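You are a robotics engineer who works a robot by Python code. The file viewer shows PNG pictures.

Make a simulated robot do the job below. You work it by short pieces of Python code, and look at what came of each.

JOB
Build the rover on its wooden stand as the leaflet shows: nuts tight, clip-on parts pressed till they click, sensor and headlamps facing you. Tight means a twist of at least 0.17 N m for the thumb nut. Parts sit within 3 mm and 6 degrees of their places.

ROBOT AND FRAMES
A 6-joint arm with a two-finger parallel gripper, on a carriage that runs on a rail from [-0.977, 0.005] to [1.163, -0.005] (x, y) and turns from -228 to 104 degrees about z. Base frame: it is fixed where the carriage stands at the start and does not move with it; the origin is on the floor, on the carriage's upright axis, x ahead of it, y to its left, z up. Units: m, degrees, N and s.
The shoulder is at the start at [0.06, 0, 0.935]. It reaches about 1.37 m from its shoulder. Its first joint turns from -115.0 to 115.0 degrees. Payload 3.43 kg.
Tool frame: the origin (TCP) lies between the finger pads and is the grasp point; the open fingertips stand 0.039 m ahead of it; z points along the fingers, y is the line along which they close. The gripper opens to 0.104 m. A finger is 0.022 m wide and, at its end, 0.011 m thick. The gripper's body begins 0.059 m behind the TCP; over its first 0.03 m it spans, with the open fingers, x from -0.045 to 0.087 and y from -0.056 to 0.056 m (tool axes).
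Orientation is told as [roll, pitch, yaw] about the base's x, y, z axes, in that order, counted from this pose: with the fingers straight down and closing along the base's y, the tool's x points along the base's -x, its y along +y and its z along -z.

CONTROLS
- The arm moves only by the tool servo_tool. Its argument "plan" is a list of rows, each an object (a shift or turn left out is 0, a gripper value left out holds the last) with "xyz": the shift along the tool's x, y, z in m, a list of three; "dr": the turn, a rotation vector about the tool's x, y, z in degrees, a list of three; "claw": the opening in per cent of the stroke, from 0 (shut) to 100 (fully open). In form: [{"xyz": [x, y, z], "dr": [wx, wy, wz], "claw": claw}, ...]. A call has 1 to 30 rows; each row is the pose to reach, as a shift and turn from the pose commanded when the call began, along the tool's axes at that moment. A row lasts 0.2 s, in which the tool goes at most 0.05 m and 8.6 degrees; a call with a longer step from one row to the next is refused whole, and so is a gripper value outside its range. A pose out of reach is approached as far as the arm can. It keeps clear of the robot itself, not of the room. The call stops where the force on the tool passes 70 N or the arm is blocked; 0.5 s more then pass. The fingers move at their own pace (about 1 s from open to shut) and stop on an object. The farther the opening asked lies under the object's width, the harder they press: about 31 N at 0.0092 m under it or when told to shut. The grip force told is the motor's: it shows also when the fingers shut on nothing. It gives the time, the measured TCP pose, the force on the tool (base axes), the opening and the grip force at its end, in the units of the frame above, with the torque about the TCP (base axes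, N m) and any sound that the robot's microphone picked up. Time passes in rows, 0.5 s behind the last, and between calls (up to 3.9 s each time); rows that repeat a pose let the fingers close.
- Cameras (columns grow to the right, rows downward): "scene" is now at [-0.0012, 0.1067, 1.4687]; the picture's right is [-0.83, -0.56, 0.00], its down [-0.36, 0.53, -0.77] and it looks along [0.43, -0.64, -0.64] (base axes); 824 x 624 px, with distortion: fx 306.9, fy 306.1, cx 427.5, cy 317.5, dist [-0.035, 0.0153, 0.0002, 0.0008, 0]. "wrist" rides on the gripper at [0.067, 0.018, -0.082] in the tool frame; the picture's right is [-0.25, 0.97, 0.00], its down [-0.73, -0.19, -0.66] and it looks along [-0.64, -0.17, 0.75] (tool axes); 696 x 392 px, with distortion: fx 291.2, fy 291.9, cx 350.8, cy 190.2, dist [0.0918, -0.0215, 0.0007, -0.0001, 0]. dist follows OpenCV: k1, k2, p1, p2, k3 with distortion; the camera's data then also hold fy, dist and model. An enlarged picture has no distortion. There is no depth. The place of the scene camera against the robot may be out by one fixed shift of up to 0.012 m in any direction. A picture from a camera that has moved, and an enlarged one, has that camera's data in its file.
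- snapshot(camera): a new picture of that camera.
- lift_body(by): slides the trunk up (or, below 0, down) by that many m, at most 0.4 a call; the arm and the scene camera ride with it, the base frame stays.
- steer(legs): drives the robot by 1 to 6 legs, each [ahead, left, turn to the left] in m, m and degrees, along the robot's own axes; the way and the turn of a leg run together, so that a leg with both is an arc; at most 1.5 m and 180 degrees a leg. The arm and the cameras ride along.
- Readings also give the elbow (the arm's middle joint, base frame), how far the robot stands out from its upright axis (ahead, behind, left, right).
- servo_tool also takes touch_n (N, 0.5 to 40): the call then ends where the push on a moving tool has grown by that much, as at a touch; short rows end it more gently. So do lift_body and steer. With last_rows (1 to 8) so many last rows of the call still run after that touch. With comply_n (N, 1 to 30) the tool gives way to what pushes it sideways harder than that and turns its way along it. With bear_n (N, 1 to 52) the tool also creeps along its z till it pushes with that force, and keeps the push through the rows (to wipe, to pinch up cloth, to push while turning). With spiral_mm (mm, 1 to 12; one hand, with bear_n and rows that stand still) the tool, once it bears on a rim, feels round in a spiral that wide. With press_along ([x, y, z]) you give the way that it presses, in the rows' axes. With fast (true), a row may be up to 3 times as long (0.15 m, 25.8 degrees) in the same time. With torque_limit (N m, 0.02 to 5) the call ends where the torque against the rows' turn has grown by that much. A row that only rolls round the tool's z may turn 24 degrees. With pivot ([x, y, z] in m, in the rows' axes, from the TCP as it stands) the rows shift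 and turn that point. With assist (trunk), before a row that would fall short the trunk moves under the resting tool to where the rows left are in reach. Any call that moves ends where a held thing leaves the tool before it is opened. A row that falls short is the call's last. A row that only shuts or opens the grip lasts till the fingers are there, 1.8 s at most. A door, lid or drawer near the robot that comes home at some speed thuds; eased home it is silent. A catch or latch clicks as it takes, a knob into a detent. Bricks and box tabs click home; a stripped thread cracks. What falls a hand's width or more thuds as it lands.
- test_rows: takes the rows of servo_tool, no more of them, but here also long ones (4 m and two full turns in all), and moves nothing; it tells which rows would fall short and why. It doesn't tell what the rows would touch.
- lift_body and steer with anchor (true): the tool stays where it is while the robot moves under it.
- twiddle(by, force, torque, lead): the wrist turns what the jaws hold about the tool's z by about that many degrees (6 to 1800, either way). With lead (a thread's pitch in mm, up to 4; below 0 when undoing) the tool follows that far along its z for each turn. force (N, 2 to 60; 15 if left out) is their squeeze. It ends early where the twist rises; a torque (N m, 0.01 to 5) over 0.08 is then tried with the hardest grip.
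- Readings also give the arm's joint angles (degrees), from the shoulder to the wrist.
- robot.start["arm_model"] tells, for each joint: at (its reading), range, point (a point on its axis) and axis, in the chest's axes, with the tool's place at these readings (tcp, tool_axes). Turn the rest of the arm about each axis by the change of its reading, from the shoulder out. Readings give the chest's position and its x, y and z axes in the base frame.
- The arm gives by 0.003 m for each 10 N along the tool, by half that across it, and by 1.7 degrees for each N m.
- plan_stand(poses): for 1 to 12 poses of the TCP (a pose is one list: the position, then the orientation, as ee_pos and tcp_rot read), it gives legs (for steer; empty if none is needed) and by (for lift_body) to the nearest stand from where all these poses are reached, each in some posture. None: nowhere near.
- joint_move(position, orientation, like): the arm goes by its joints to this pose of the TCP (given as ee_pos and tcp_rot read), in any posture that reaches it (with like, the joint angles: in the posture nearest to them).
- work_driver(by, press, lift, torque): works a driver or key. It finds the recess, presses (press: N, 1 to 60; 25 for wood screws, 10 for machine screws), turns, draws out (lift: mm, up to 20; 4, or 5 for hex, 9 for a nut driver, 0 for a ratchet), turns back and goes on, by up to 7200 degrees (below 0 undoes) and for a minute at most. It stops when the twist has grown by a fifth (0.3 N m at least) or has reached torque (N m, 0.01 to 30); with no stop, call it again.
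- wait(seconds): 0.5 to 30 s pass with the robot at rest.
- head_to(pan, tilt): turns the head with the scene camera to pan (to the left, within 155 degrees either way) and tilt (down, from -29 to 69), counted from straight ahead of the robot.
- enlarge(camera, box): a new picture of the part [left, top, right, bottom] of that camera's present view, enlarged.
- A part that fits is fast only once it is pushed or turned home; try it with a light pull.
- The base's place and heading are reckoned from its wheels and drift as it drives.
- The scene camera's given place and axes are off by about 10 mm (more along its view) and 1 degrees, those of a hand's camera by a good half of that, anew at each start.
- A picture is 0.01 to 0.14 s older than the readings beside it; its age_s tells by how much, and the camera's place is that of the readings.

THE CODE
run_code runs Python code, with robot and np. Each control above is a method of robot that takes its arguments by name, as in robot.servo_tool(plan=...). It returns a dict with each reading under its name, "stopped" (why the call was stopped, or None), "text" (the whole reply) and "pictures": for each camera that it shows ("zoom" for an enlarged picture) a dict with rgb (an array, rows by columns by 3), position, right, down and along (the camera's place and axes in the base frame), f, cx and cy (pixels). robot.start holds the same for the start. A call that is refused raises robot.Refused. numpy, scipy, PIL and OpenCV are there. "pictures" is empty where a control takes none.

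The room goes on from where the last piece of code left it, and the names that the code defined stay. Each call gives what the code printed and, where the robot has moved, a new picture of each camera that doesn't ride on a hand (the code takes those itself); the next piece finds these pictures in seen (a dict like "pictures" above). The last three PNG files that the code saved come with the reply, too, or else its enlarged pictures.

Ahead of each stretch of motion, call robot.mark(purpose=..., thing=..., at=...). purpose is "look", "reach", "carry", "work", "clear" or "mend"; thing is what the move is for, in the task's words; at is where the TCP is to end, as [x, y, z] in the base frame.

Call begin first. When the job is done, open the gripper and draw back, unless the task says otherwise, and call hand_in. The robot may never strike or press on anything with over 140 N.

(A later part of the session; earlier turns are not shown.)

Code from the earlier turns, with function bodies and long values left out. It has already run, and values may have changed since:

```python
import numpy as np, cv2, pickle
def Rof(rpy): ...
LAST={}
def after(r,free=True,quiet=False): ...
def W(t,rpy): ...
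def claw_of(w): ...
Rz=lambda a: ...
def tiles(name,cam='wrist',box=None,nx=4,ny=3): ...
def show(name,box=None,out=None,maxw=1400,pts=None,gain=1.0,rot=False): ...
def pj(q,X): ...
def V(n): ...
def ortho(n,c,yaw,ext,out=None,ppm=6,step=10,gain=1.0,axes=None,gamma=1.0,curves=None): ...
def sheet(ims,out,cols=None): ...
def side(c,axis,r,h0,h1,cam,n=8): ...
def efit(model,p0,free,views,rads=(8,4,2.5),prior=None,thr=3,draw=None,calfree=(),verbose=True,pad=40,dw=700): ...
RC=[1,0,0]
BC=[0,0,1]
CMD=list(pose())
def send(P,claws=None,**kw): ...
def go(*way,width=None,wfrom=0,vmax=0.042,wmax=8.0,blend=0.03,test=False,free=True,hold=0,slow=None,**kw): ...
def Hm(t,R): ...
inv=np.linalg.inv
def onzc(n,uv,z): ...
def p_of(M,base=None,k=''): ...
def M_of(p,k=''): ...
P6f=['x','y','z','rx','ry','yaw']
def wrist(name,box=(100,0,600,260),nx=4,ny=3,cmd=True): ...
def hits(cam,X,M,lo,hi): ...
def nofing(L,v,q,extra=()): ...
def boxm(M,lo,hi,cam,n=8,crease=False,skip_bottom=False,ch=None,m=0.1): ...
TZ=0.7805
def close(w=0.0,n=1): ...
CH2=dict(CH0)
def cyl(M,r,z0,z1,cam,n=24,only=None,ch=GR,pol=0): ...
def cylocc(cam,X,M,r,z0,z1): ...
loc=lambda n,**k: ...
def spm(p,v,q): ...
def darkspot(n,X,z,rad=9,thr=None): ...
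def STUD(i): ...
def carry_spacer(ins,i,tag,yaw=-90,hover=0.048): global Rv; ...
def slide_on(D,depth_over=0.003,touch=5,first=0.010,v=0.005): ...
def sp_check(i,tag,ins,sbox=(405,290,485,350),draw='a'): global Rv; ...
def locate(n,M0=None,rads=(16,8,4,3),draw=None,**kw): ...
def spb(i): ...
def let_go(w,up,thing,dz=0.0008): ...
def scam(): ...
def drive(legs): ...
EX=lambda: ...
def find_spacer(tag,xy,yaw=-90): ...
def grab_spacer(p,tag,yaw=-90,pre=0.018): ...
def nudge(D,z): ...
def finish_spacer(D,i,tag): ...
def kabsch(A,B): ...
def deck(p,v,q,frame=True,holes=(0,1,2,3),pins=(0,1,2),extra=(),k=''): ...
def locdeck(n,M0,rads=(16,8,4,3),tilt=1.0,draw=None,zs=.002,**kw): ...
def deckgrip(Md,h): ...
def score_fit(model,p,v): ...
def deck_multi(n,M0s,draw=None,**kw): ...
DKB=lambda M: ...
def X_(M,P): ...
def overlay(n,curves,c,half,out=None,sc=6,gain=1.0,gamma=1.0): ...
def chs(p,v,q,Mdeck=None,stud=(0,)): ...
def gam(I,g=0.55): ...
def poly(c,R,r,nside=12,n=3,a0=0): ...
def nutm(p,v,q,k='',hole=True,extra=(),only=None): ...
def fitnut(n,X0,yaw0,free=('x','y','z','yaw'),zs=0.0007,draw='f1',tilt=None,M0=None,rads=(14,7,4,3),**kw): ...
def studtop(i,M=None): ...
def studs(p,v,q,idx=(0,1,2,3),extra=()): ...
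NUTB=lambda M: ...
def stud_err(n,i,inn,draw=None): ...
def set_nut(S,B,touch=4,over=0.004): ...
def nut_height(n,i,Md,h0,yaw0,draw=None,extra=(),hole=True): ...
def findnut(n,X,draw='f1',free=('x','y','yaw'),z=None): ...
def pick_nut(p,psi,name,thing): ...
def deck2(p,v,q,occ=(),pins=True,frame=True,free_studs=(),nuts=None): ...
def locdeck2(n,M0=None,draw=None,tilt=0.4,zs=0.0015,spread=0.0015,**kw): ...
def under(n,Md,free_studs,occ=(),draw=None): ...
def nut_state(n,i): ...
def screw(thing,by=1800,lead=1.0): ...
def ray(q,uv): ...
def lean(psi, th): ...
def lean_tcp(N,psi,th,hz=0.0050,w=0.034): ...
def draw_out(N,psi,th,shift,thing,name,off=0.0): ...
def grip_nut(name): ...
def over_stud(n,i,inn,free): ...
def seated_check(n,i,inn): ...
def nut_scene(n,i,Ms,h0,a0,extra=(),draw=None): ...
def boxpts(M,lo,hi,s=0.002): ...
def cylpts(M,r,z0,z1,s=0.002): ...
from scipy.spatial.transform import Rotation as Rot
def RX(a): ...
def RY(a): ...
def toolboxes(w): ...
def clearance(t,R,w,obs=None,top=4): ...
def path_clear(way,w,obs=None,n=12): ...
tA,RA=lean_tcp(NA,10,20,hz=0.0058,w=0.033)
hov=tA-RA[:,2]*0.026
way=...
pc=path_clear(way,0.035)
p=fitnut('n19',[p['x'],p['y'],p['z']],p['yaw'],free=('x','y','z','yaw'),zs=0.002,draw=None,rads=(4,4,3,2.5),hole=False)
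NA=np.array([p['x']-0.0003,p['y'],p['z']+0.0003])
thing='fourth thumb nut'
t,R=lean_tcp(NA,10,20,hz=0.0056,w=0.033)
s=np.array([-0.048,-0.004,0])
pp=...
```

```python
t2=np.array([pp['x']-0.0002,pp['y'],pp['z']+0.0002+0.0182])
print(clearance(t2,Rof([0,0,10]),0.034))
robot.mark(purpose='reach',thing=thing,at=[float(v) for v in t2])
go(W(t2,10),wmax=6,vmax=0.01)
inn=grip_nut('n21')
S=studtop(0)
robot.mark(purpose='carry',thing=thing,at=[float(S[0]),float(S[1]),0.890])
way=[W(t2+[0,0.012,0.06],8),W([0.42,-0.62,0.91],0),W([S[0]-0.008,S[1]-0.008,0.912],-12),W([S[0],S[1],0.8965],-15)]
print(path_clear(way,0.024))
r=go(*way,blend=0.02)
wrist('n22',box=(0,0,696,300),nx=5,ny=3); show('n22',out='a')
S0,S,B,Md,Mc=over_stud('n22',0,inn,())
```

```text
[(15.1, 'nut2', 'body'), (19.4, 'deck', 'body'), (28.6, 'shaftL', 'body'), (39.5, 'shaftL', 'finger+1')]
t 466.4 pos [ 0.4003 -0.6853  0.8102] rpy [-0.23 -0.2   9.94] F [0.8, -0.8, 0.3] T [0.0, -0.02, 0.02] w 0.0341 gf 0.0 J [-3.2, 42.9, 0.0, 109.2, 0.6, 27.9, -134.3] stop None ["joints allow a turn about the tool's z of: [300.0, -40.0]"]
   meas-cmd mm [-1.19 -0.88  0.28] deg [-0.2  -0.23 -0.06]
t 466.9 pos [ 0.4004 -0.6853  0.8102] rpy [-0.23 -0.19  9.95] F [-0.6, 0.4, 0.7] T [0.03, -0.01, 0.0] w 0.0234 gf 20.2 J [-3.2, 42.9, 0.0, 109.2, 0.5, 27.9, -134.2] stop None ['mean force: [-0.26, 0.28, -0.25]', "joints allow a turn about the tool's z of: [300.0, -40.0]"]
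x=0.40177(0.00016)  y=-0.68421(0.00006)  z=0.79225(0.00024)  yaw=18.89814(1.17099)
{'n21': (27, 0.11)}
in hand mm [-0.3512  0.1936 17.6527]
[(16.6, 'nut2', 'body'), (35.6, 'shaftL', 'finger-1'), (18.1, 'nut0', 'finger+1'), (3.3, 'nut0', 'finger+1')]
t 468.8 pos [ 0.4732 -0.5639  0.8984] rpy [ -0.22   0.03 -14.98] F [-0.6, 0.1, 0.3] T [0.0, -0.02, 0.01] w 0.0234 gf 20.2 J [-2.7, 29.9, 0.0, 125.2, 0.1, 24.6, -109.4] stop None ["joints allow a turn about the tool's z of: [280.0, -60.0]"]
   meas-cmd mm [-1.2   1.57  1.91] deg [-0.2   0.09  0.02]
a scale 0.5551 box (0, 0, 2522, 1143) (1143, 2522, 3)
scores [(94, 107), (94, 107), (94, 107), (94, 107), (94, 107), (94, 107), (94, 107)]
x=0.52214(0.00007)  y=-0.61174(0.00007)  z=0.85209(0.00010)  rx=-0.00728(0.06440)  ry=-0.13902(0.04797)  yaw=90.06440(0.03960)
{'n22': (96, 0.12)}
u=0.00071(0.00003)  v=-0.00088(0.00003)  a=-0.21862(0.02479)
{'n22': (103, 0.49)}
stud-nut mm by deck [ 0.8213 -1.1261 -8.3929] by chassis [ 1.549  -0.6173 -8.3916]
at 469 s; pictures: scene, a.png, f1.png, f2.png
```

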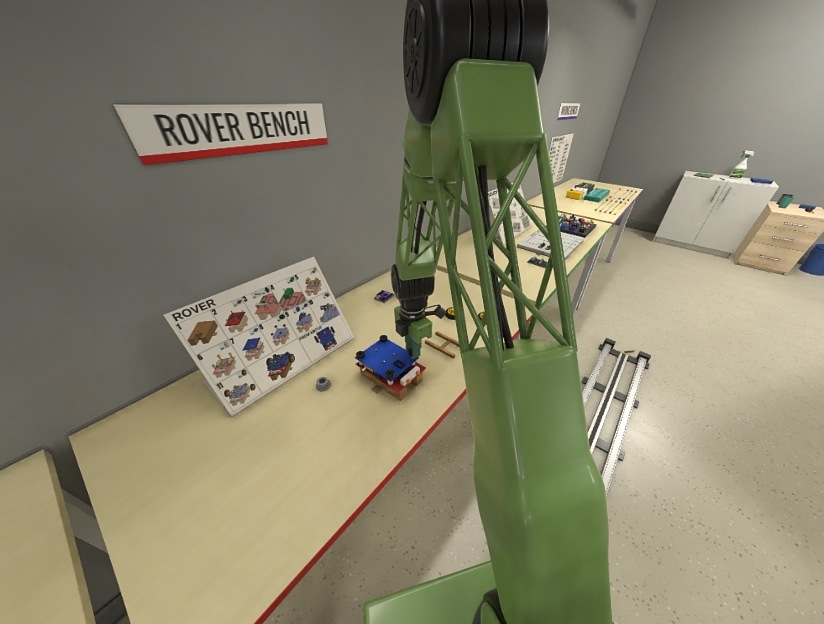

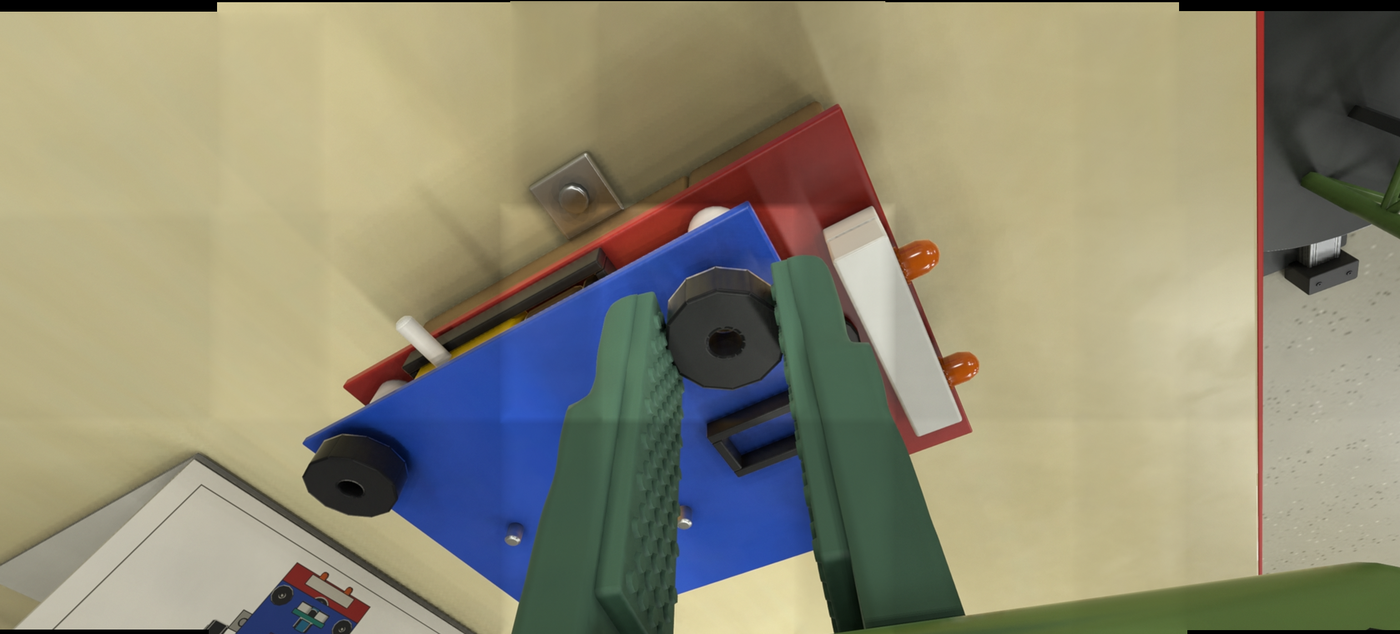

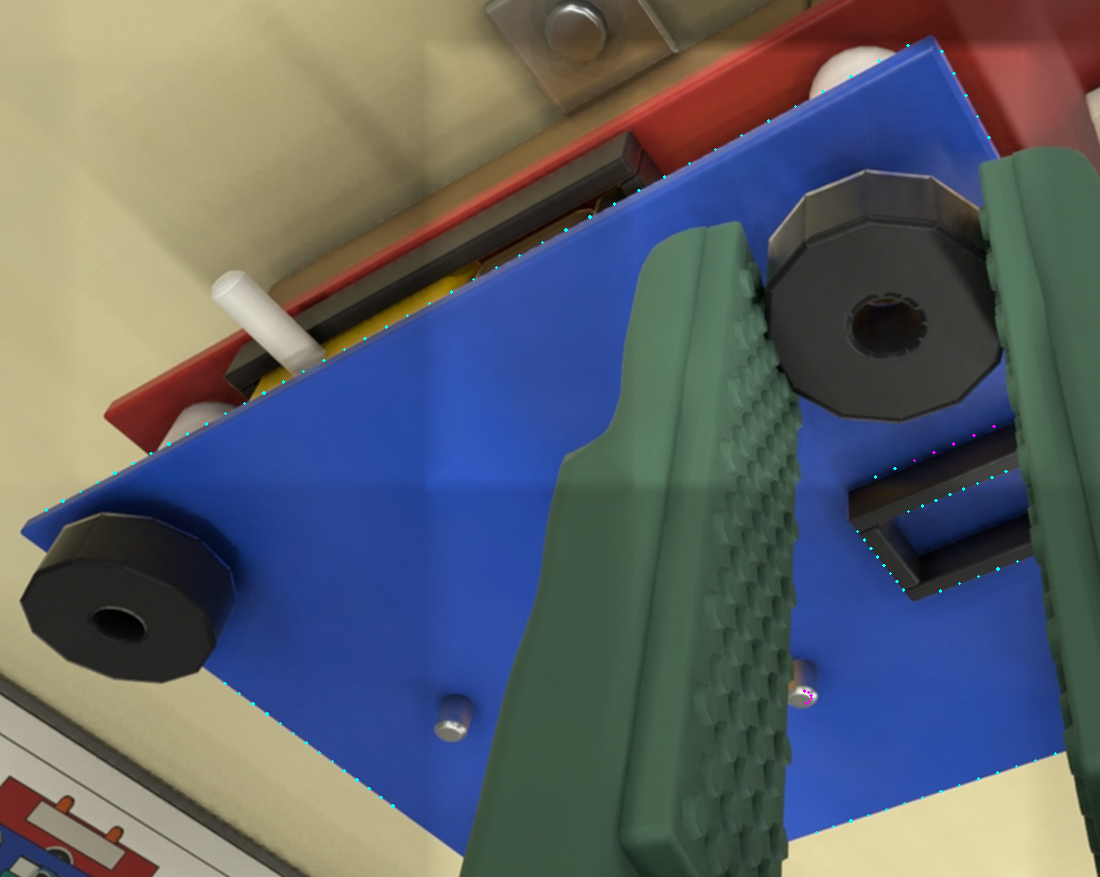

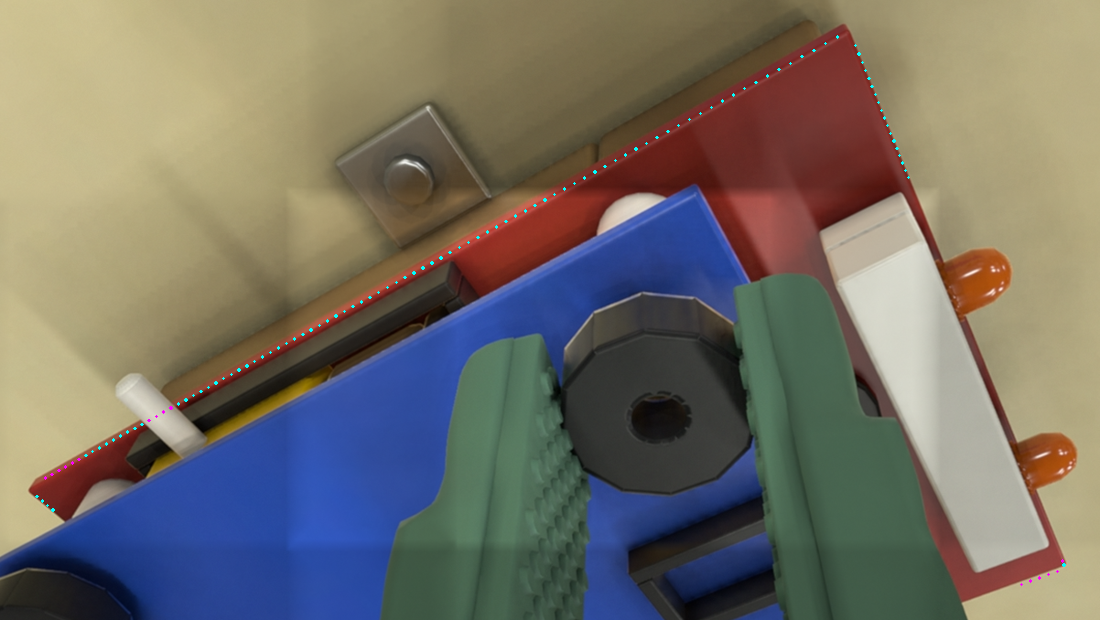

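```python
Md18=locdeck2('n18',tilt=0.6); Mc18=under('n18',Md18,(0,)); D2=inv(Md18)@Mc18
S1=X_(Md@D2@STUD(0),[0,0,CH2['sth']])[0]; print((S1-B)*1000)
S=(S0+S1)/2
robot.mark(purpose='carry',thing=thing,at=[float(S[0]),float(S[1]),0.888])
zt=set_nut(S,B)
e=seated_check('n23',0,inn)
```

```text
scores [(153, 178), (153, 178), (153, 178), (153, 178), (153, 178), (153, 178), (76, 195)]
x=0.52056(0.00005)  y=-0.61164(0.00002)  z=0.85319(0.00005)  rx=-0.28112(0.04030)  ry=-0.11471(0.04499)  yaw=90.00505(0.03060)
{'n18': (171, 0.21)}
u=0.00066(0.00004)  v=-0.00032(0.00001)  a=-0.02452(0.01416)
{'n18': (130, 0.26)}
[ 0.8381 -0.8221 -8.3922]
t 470.4 pos [ 0.4743 -0.5645  0.8882] rpy [ -0.15  -0.09 -14.92] F [-0.4, -0.2, 1.0] T [0.05, -0.05, -0.02] w 0.0234 gf 20.3 J [-2.9, 30.7, 0.0, 125.5, 0.1, 23.7, -109.3] stop stopped in row 6: the force on the tool changed by as much as was asked; the commanded pose now lies on the row's line, as far along as the tool got ["joints allow a turn about the tool's z of: [280.0, -60.0]", "stopped in row 6: the force on the tool changed by as much as was asked; the commanded pose now lies on the row's line, as far along as the tool got"]
   meas-cmd mm [-0.91  1.96  4.12] deg [-0.16 -0.04  0.08]
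   cmd now [ 0.4752 -0.5665  0.8886]
below first-touch height mm -0.45452594829176185
scores [(90, 103), (90, 103), (90, 103), (90, 103), (90, 103), (90, 103), (83, 105)]
x=0.52255(0.00007)  y=-0.61221(0.00009)  z=0.85309(0.00010)  rx=0.04362(0.06371)  ry=-0.00668(0.04755)  yaw=89.67827(0.03708)
{'n23': (96, 0.12)}
x=0.47500(0.00007)  y=-0.56624(0.00008)  z=0.87105(0.00014)  yaw=-5.62006(1.19882)
{'n23': (26, 1.22)}
nut top vs stud foot [ 0.4276  1.3288 17.9146]
at 470 s; pictures: scene, f1.png
```

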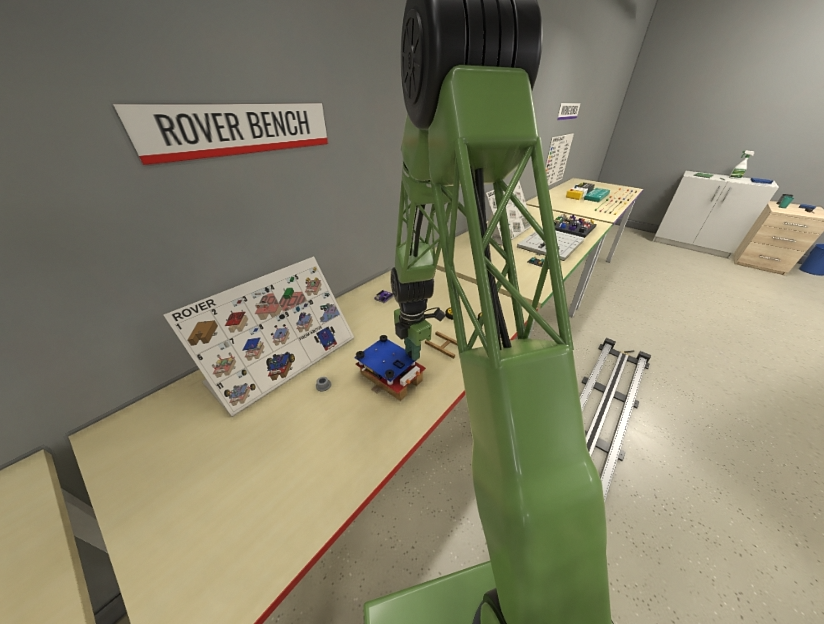

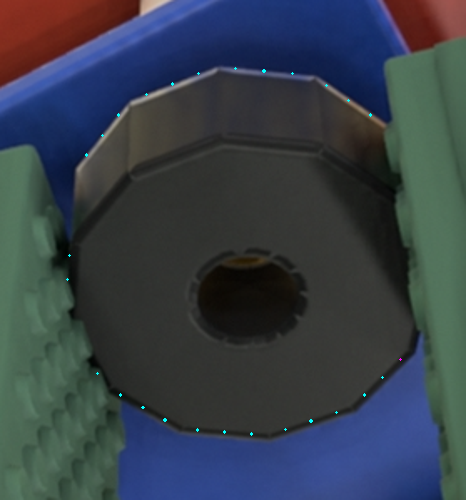

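```python
tiles('sn23','scene',box=(352,328,428,392),nx=1,ny=1); show('sn23',out='b')
Ms=locdeck2('sn23',M0=Hm([0.5199,-0.6100,0.8538],Rz(89.6)),tilt=0.15,zs=0.0002)
T=Hm(CMD[0]+[-0.002,0.002,0],CMD[1])
FB=[(T,np.array([-0.012,0.011,-0.06]),np.array([0.012,0.026,0.027]))]
p=nut_scene('sn23',0,Ms,0.0172,-6,extra=FB,draw='f1')
p=nut_scene('sn23',1,Ms,0.0128,7); p=nut_scene('sn23',2,Ms,0.0132,22); p=nut_scene('sn23',3,Ms,0.0128,13)
pp=fitnut('n23',None,None,M0=Hm(*CMD)@inn,free=P6f,tilt=5,draw='f2',zs=0.001,hole=False,rads=(8,5,3,2.5))
print('in hand',(inv(Hm(*CMD))@M_of(pp))[:3,3]*1000)
```

```text
b scale 1.6949 box (0, 0, 698, 590) (590, 698, 3)
scores [(174, 223), (174, 223), (174, 223), (174, 223), (174, 223), (174, 223), (174, 223)]
x=0.52003(0.00010)  y=-0.60978(0.00012)  z=0.85365(0.00014)  rx=-0.13935(0.05941)  ry=-0.28679(0.06097)  yaw=89.49073(0.05707)
{'sn23': (204, 0.3)}
h=0.01725(0.00017)  s=0.00055(0.00019)  a=-6.19647(3.23063)
{'sn23': (13, 0.3)}
[-0.6156  0.7881  0.    ]
h=0.01237(0.00014)  s=0.00018(0.00011)  a=7.74812(2.18931)
{'sn23': (36, 0.71)}
[-0.6156  0.7881  0.    ]
h=0.01353(0.00009)  s=0.00039(0.00010)  a=21.87498(2.18635)
{'sn23': (32, 0.24)}
[-0.6156  0.7881  0.    ]
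h=0.01297(0.00010)  s=0.00021(0.00012)  a=13.57983(2.16927)
{'sn23': (36, 0.17)}
[-0.6156  0.7881  0.    ]
x=0.47437(0.00015)  y=-0.56585(0.00010)  z=0.87242(0.00039)  rx=0.80820(0.78186)  ry=0.27644(1.08035)  yaw=-5.50688(0.83469)
{'n23': (26, 0.13)}
in hand [ 0.9785  0.3922 16.1423]
at 470 s; pictures: b.png, f1.png, f2.png
```

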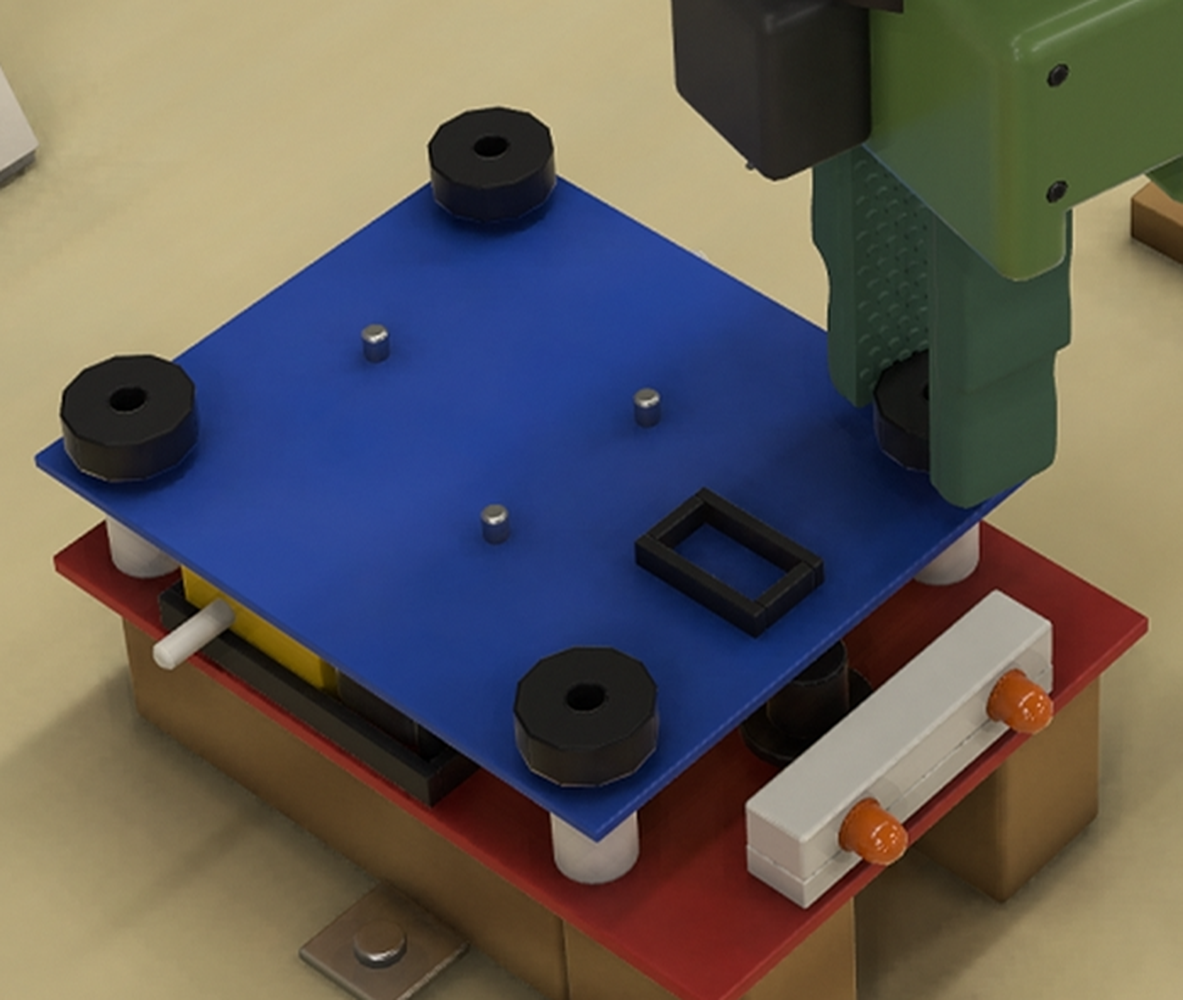

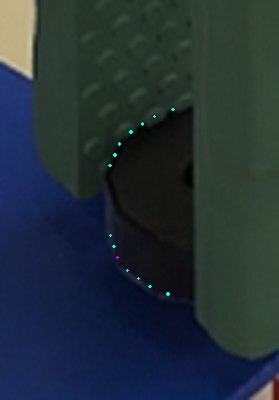

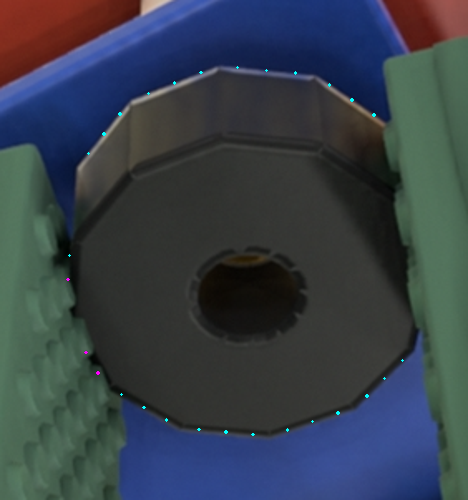

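```python
r=screw(thing)
if r['stopped'] is None:
    r=screw(thing,by=720,lead=0.5)
NUTS_ON=[0,1,2,3]
wrist('n24',box=(0,0,696,300),nx=5,ny=3); show('n24',out='a')
Md=nut_state('n24',0)
```

```text
t 536.6 pos [ 0.4754 -0.566   0.8834] rpy [ 0.18  0.07 84.09] F [0.0, 0.0, 0.4] T [-0.04, -0.01, -0.02] w 0.0352 gf 0.1 J [-2.9, 31.1, 0.0, 125.7, -0.1, 23.1, 151.8] stop None ['mean force: [0.2, 0.06, 0.06]', 'fingers rolled: 1340.0', 'strokes: 8']
t 557.7 pos [ 0.4744 -0.563   0.8818] rpy [   0.16   -0.2  -174.96] F [-0.3, -0.9, 0.2] T [-0.02, 0.01, -0.01] w 0.0352 gf 0.1 J [-2.8, 31.1, 0.0, 125.9, 0.0, 22.7, 50.7] stop the twist at the wrist rose to the torque asked for ['mean force: [-0.27, -0.51, 0.07]', 'fingers rolled: 122.0', 'strokes: 3', 'stopped: the twist at the wrist rose to the torque asked for']
a scale 0.5551 box (0, 0, 2522, 1143) (1143, 2522, 3)
scores [(63, 172), (63, 172), (63, 172), (63, 172), (63, 172), (62, 172), (57, 172)]
x=0.52146(0.00005)  y=-0.61015(0.00002)  z=0.85383(0.00015)  rx=-0.18878(0.13661)  ry=-0.03447(0.11662)  yaw=90.00584(0.05195)
{'n24': (75, 0.17)}
  h 14.15 a -2.9;  h 13.94 a 5.5;  h 13.91 a 26.3;
TCP vs stud foot mm [ 1.883   0.4939 28.0527] tilt 0.42
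at 558 s; pictures: scene, a.png
```

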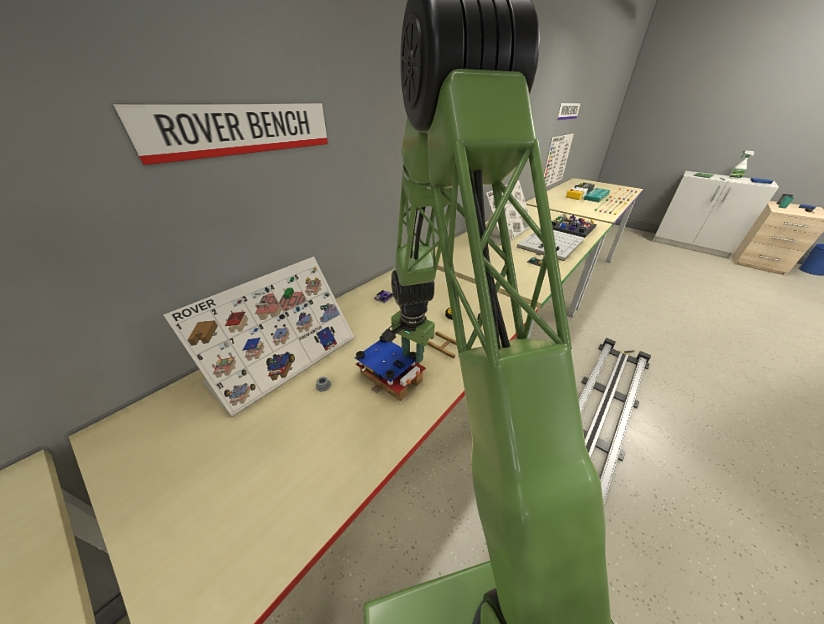

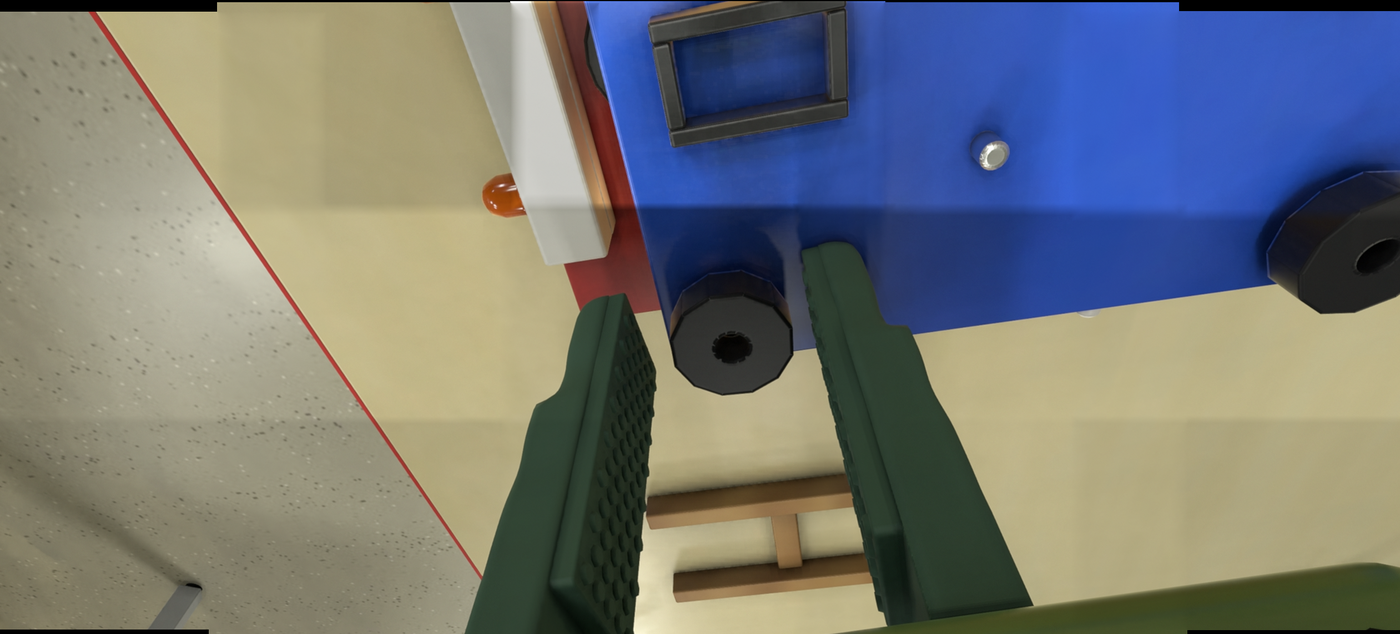

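```python
tiles('lf2','scene',box=(292,292,345,345),nx=2,ny=2); show('lf2',out='b',maxw=1100)
ims=[ortho(n,[0.198,-0.845,0.803],0,(-35,35,-35,35),ppm=7,step=10,gamma=0.8) for n in ('h53f','n7','n5')]
sheet(ims,'o1',cols=3)
show('h53f',box=(620,380,1000,660),out='a',maxw=1100)
```

```text
b scale 1.2285 box (0, 0, 818, 814) (814, 818, 3)
a scale 2.8947 box (620, 380, 1000, 660) (1134, 2279, 3)
at 558 s; pictures: b.png, o1.png, a.png
```

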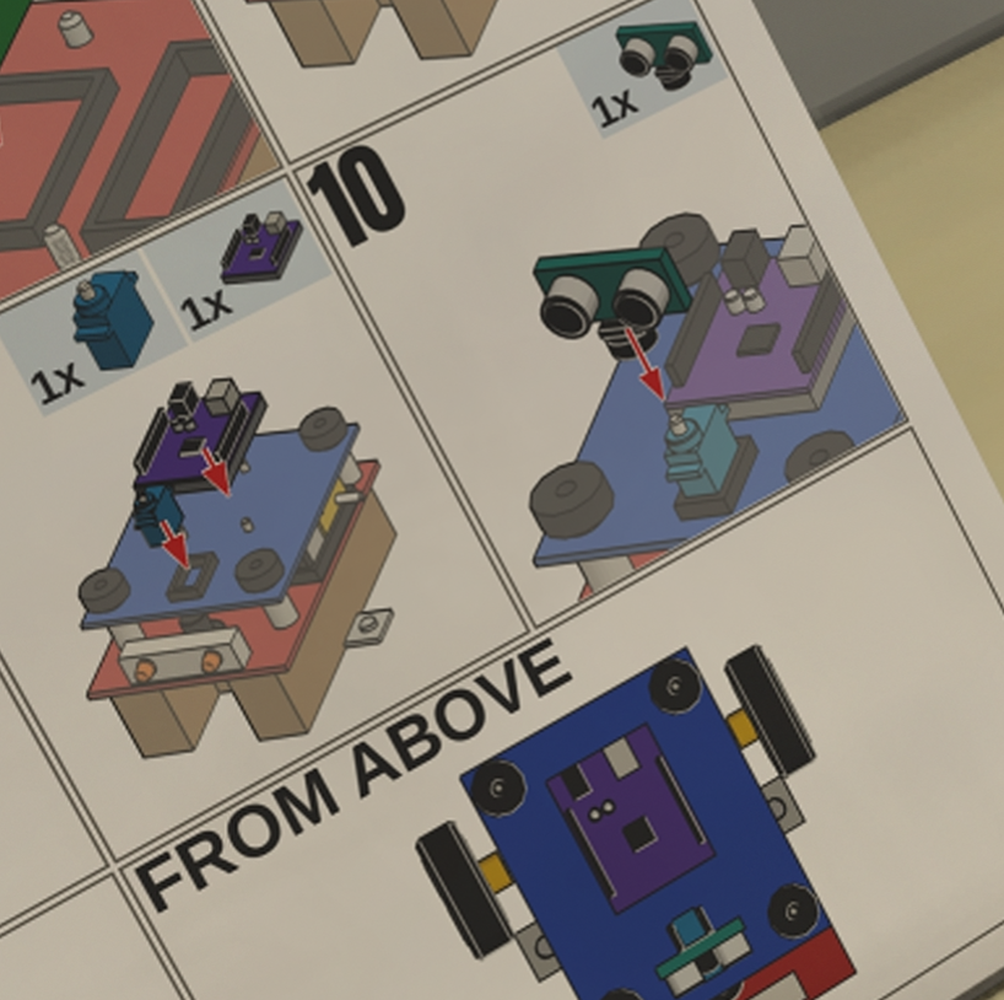

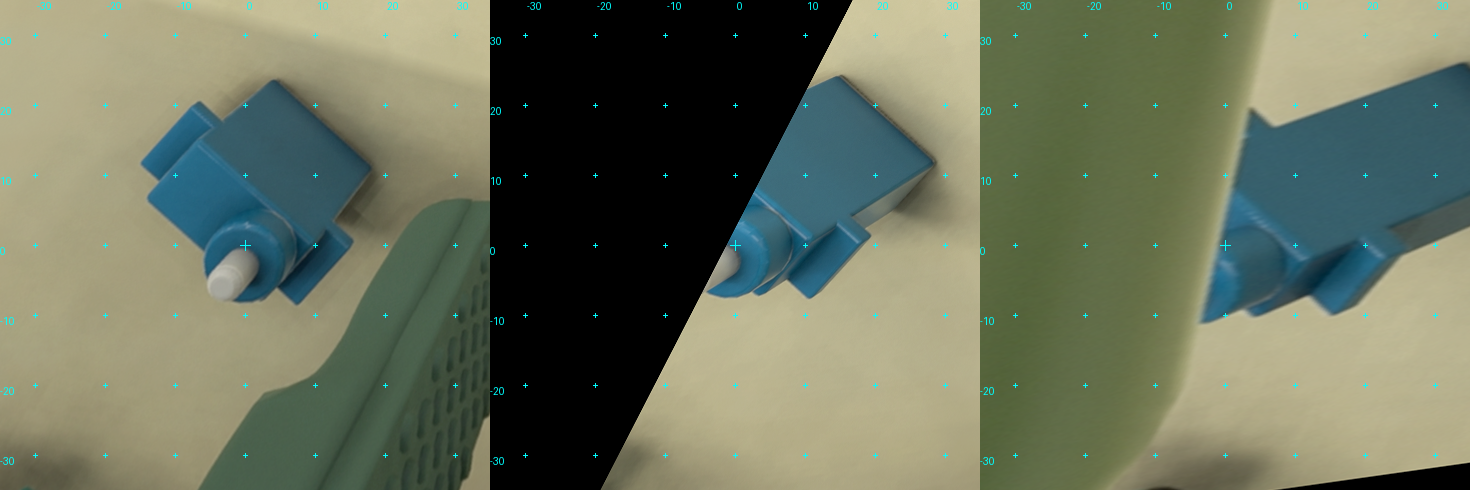

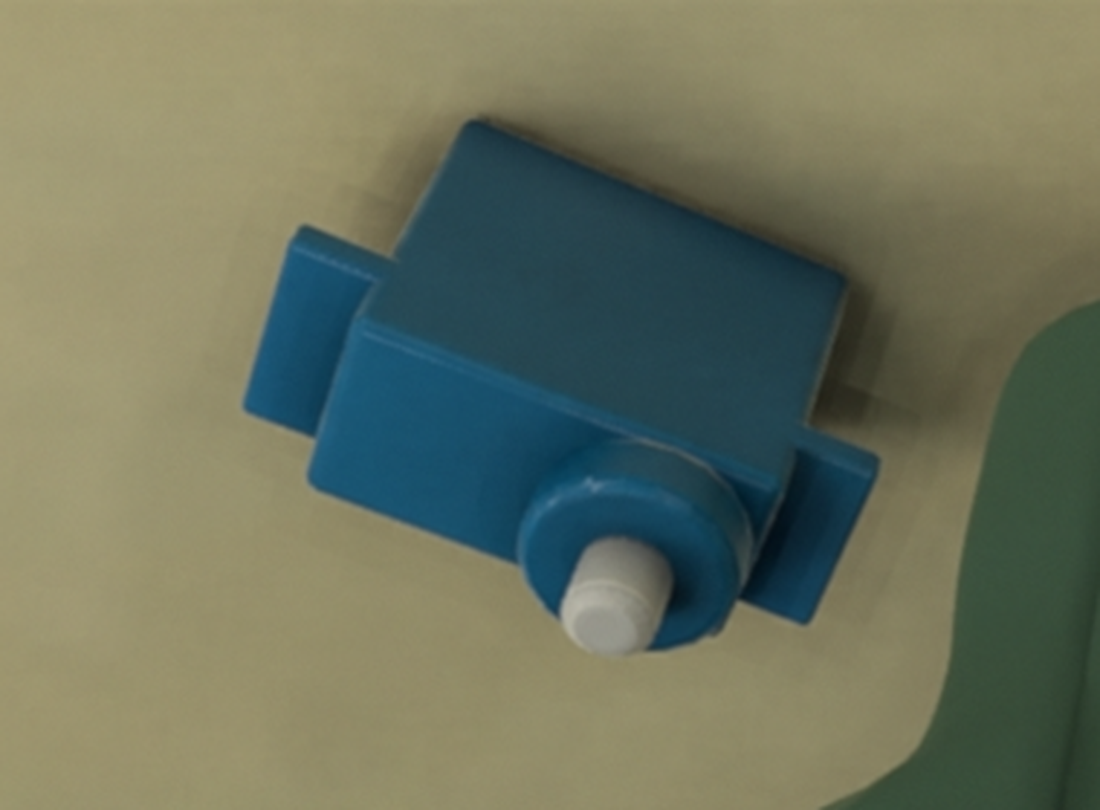

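```python
b_=boxm(np.eye(4),(-1,-1,0),(1,1,1),np.array([3,2,5.]),n=2); print(type(b_),len(b_),[type(x) for x in b_]); 
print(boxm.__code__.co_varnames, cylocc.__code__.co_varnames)
print(b_[0] if isinstance(b_,list) else b_)
print(hits(np.array([0,0,5.]),np.array([[0,0,-1.],[3,0,0],[0,0,1.0]]),np.eye(4),np.array((-1,-1,0)),np.array((1,1,1))))
print(cylocc(np.array([0,0,5.]),np.array([[0,0,-1.],[3,0,0],[0,0,1.0]]),np.eye(4),1,0,1))
```

```text
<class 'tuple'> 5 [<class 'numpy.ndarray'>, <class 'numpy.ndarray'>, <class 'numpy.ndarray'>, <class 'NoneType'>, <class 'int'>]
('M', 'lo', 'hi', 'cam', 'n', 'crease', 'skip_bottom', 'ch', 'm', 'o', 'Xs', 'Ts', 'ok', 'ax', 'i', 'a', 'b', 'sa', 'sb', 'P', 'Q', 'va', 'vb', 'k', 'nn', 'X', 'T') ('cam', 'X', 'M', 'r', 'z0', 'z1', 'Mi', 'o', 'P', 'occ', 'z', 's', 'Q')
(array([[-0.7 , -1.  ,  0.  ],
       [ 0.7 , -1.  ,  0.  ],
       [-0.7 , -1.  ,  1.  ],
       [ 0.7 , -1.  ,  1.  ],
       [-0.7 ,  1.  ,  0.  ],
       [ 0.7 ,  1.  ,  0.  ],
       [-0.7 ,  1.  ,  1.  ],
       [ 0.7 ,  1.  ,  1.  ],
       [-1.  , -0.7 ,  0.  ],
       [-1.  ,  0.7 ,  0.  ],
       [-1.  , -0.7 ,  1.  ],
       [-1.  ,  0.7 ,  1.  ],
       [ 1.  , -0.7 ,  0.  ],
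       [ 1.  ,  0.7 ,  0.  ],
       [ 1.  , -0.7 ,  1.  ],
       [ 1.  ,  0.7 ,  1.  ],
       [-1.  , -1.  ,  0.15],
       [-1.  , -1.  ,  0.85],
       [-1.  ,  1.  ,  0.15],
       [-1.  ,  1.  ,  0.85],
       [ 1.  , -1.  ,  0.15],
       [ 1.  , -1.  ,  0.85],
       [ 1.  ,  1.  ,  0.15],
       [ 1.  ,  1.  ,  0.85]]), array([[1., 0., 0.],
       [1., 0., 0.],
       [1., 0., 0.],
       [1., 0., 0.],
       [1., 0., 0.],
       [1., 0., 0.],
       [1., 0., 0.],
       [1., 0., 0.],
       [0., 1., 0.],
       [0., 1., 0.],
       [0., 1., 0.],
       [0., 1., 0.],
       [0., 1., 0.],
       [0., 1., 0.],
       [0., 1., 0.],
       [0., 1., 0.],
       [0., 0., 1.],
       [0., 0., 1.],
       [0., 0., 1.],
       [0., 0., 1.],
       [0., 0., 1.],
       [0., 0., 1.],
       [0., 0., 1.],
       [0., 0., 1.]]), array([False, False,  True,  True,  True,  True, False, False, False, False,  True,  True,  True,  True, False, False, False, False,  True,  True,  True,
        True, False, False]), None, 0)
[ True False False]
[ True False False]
at 558 s; pictures: none, as the robot has not moved
```

```python
I3=np.eye(3)
def compound(M,prims,v,q,extra=(),n=8,outline=True):
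    """prims: ('b',lo,hi,ch,inner) or ('c',Mloc,r,z0,z1,ch,inner); inner: keep edges that lie in front of other parts"""
    cam=q['position']; L=[]
    def occ(pr,X,e=0.0001):
        if pr[0]=='b': return hits(cam,X,M,np.array(pr[1])+e,np.array(pr[2])-e)
        return cylocc(cam,X,M@pr[1],pr[2]-e,pr[3]+e,pr[4]-e)
    for i,pr in enumerate(prims):
        ch,inner=pr[-2],pr[-1]
        if ch is None: continue
        if pr[0]=='b': parts=[boxm(M,pr[1],pr[2],cam,n=n,crease=(inner==2))[:3]]
        else:
            Mc=M@pr[1]; parts=[cyl(Mc,pr[2],pr[3],pr[4],cam,n=20)[:3]]
            if pr[4]-pr[3]>0.003:
                parts.append(side(Mc[:3,3],Mc[:3,2],pr[2],pr[3]+0.0008,pr[4]-0.0008,cam,n=4)[:3])
        for X,T,ok in parts:
            ok=ok.copy()
            for j,o in enumerate(prims):
                if j==i: continue
                ok&=~occ(o,X+(X-cam)*(0 if inner else 0.5),-0.0003 if not inner else 0.0002)
            L.append((X,T,ok,ch,0))
    return nofing(L,v,q,extra=extra)
SV={'a':0.0113,'b':0.006,'h':0.0225,'e':0.016,'e0':0.0155,'e1':0.018,'br':0.0058,'bh':0.004,'sx':0.0055,'sr':0.0024,'sh':0.0325}
def servo_prims(p):
    S=Hm([p['sx'],0,0],I3)
    return [('b',(-p['a'],-p['b'],0),(p['a'],p['b'],p['h']),RC,0),('b',(-p['e'],-p['b'],p['e0']),(p['e'],p['b'],p['e1']),RC,0),
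            ('c',S,p['br'],p['h'],p['h']+p['bh'],RC,0),('c',S,p['sr'],p['h']+p['bh'],p['sh'],BC if 0 else RC,1)]
def servom(p,v,q,extra=()): return compound(M_of(p),servo_prims(p),v,q,extra)
c=onzc('h53f',(620+660/2.8947,380+200/2.8947),0.7805); print(c)
p=p_of(Hm([0.1965,-0.8415,TZ],Rz(-42)),SV)
print(pj(V('h53f'),X_(M_of(p),[[-0.0113,0.006,0],[0.0113,0.006,0],[0.0055,0,0.0325]])), [(620+u/2.8947,380+v/2.8947) for u,v in ((472,120),(848,275),(605,630))])
```

```text
[ 0.1988 -0.8379  0.7805]
[[787.2905 413.596 ]
 [920.4431 469.6906]
 [832.0924 599.4492]] [(783.0566207206274, 421.45507306456625), (912.9491829896017, 475.0012091062977), (829.002660033855, 597.639133588973)]
at 558 s; pictures: none, as the robot has not moved
```

```python
p['x']-=0.0008; p['y']-=0.0005
p=efit(servom,p,['x','y','yaw'],['h53f'],rads=(14,8,5),verbose=False)
pr={k:(SV[k],0.001) for k in SV}; pr['z']=(TZ,0.0005)
p=efit(servom,p,['x','y','z','yaw']+list(SV),['h53f'],rads=(8,5,3),prior=pr,draw='f1',dw=900)
p7=dict(p); p7=efit(servom,p7,['x','y'],['n7'],rads=(14,8,5,3),draw='f2',dw=600)
SVp=p
```

```text
Traceback (most recent call last):
  File "code167", line 4, in <module>
    p=efit(servom,p,['x','y','z','yaw']+list(SV),['h53f'],rads=(8,5,3),prior=pr,draw='f1',dw=900)
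ValueError: operands could not be broadcast together with shapes (20,2) (8,2)
at 558 s; pictures: none, as the robot has not moved
```

```python
def compound(M,prims,v,q,extra=(),n=8):
    cam=q['position']; L=[]
    def occ(pr,X,e=0.0001):
        if pr[0]=='b': return hits(cam,X,M,np.array(pr[1])+e,np.array(pr[2])-e)
        return cylocc(cam,X,M@pr[1],pr[2]-e,pr[3]+e,pr[4]-e)
    for i,pr in enumerate(prims):
        ch,inner=pr[-2],pr[-1]
        if ch is None: continue
        if pr[0]=='b': parts=[boxm(M,pr[1],pr[2],cam,n=n,crease=(inner==2))[:3]]
        else:
            Mc=M@pr[1]; hh=pr[4]-pr[3]
            parts=[cyl(Mc,pr[2],pr[3],pr[4],cam,n=24)[:3],side(Mc[:3,3],Mc[:3,2],pr[2],pr[3]+0.2*hh,pr[4]-0.2*hh,cam,n=4)[:3]]
        for X,T,ok in parts:
            ok=ok.copy()
            for j,o in enumerate(prims):
                if j==i: continue
                ok&=~occ(o,X+(X-cam)*(0 if inner else 0.5),-0.0003 if not inner else 0.0002)
            L.append((X,T,ok,ch,0))
    return nofing(L,v,q,extra=extra)
p=efit(servom,p,['x','y','z','yaw']+list(SV),['h53f'],rads=(8,5,3),prior=pr,draw='f1',dw=900)
p7=dict(p); p7=efit(servom,p7,['x','y'],['n7'],rads=(14,8,5,3),draw='f2',dw=600)
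SVp=p
```

```text
x=0.19563(0.00022)  y=-0.84163(0.00023)  z=0.78042(0.00035)  yaw=-41.57998(0.44898)  a=0.01112(0.00005)  b=0.00510(0.00020)  h=0.02304(0.00045)  e=0.01575(0.00005)  e0=0.01550(0.00070)  e1=0.01798(0.00030)  br=0.00512(0.00011)  bh=0.00390(0.00023)  sx=0.00549(0.00004)  sr=0.00240(0.00003)  sh=0.03092(0.00028)
{'h53f': (90, 0.15)}
x=0.19596(0.00004)  y=-0.84113(0.00004)
{'n7': (34, 0.43)}
at 558 s; pictures: f1.png, f2.png
```

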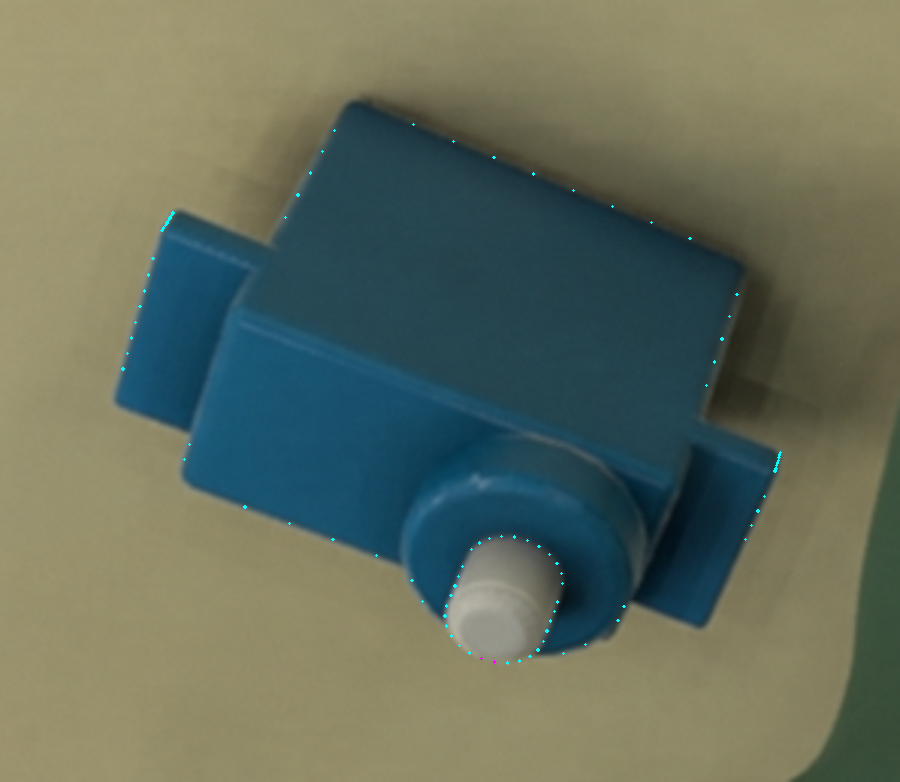

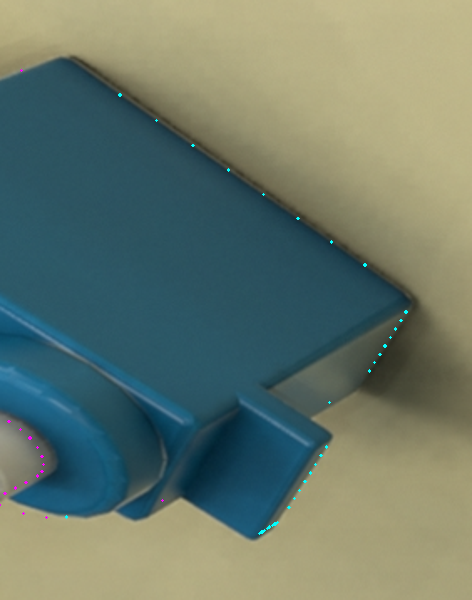

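```python
SV.update({k:SVp[k] for k in SV}); SV.update(b=0.0056,h=0.0222,br=0.0054)
robot.mark(purpose='reach',thing='servo',at=[0.1957,-0.8414,0.813])
r=go(W(CMD[0]+[0,0,0.026],-175),W([0.33,-0.71,0.905],-200),W([0.202,-0.835,0.875],-221),W([0.1957,-0.8414,0.845],-221.6),width=0.026,wfrom=3,blend=0.02)
wrist('v1',box=(0,0,696,300),nx=5,ny=3); show('v1',out='a')
p=p_of(Hm([0.1957,-0.8414,TZ],Rz(-41.6)),SV)
p=efit(servom,p,['x','y','yaw'],['v1'],rads=(25,14,8,5),verbose=False)
pr={k:(SV[k],0.0005) for k in SV}; pr.update(z=(TZ,0.001),a=(0.01112,0.0001),e=(0.01575,0.0001),sx=(0.0055,0.0001),sr=(0.0024,0.00005))
p=efit(servom,p,['x','y','z','yaw']+list(SV),['v1'],rads=(8,5,3),prior=pr,draw='f1',dw=700)
```

```text
t 560.6 pos [ 0.1952 -0.8421  0.8471] rpy [ -0.25   0.04 138.29] F [0.8, -0.5, -0.4] T [0.0, 0.0, -0.03] w 0.0258 gf 0.0 J [1.5, 56.6, 0.0, 66.9, 0.2, 56.8, 93.1] stop None ["joints allow a turn about the tool's z of: [80.0, -260.0]"]
   meas-cmd mm [-0.51 -0.72  2.11] deg [ 0.16 -0.2  -0.11]
a scale 0.5551 box (0, 0, 2522, 1143) (1143, 2522, 3)
x=0.19445(0.00015)  y=-0.84249(0.00020)  z=0.77977(0.00053)  yaw=-41.87562(0.16118)  a=0.01111(0.00007)  b=0.00571(0.00005)  h=0.02247(0.00026)  e=0.01570(0.00007)  e0=0.01550(0.00035)  e1=0.01778(0.00021)  br=0.00548(0.00009)  bh=0.00399(0.00026)  sx=0.00556(0.00007)  sr=0.00238(0.00002)  sh=0.03055(0.00019)
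{'v1': (78, 0.16)}
at 561 s; pictures: scene, a.png, f1.png
```

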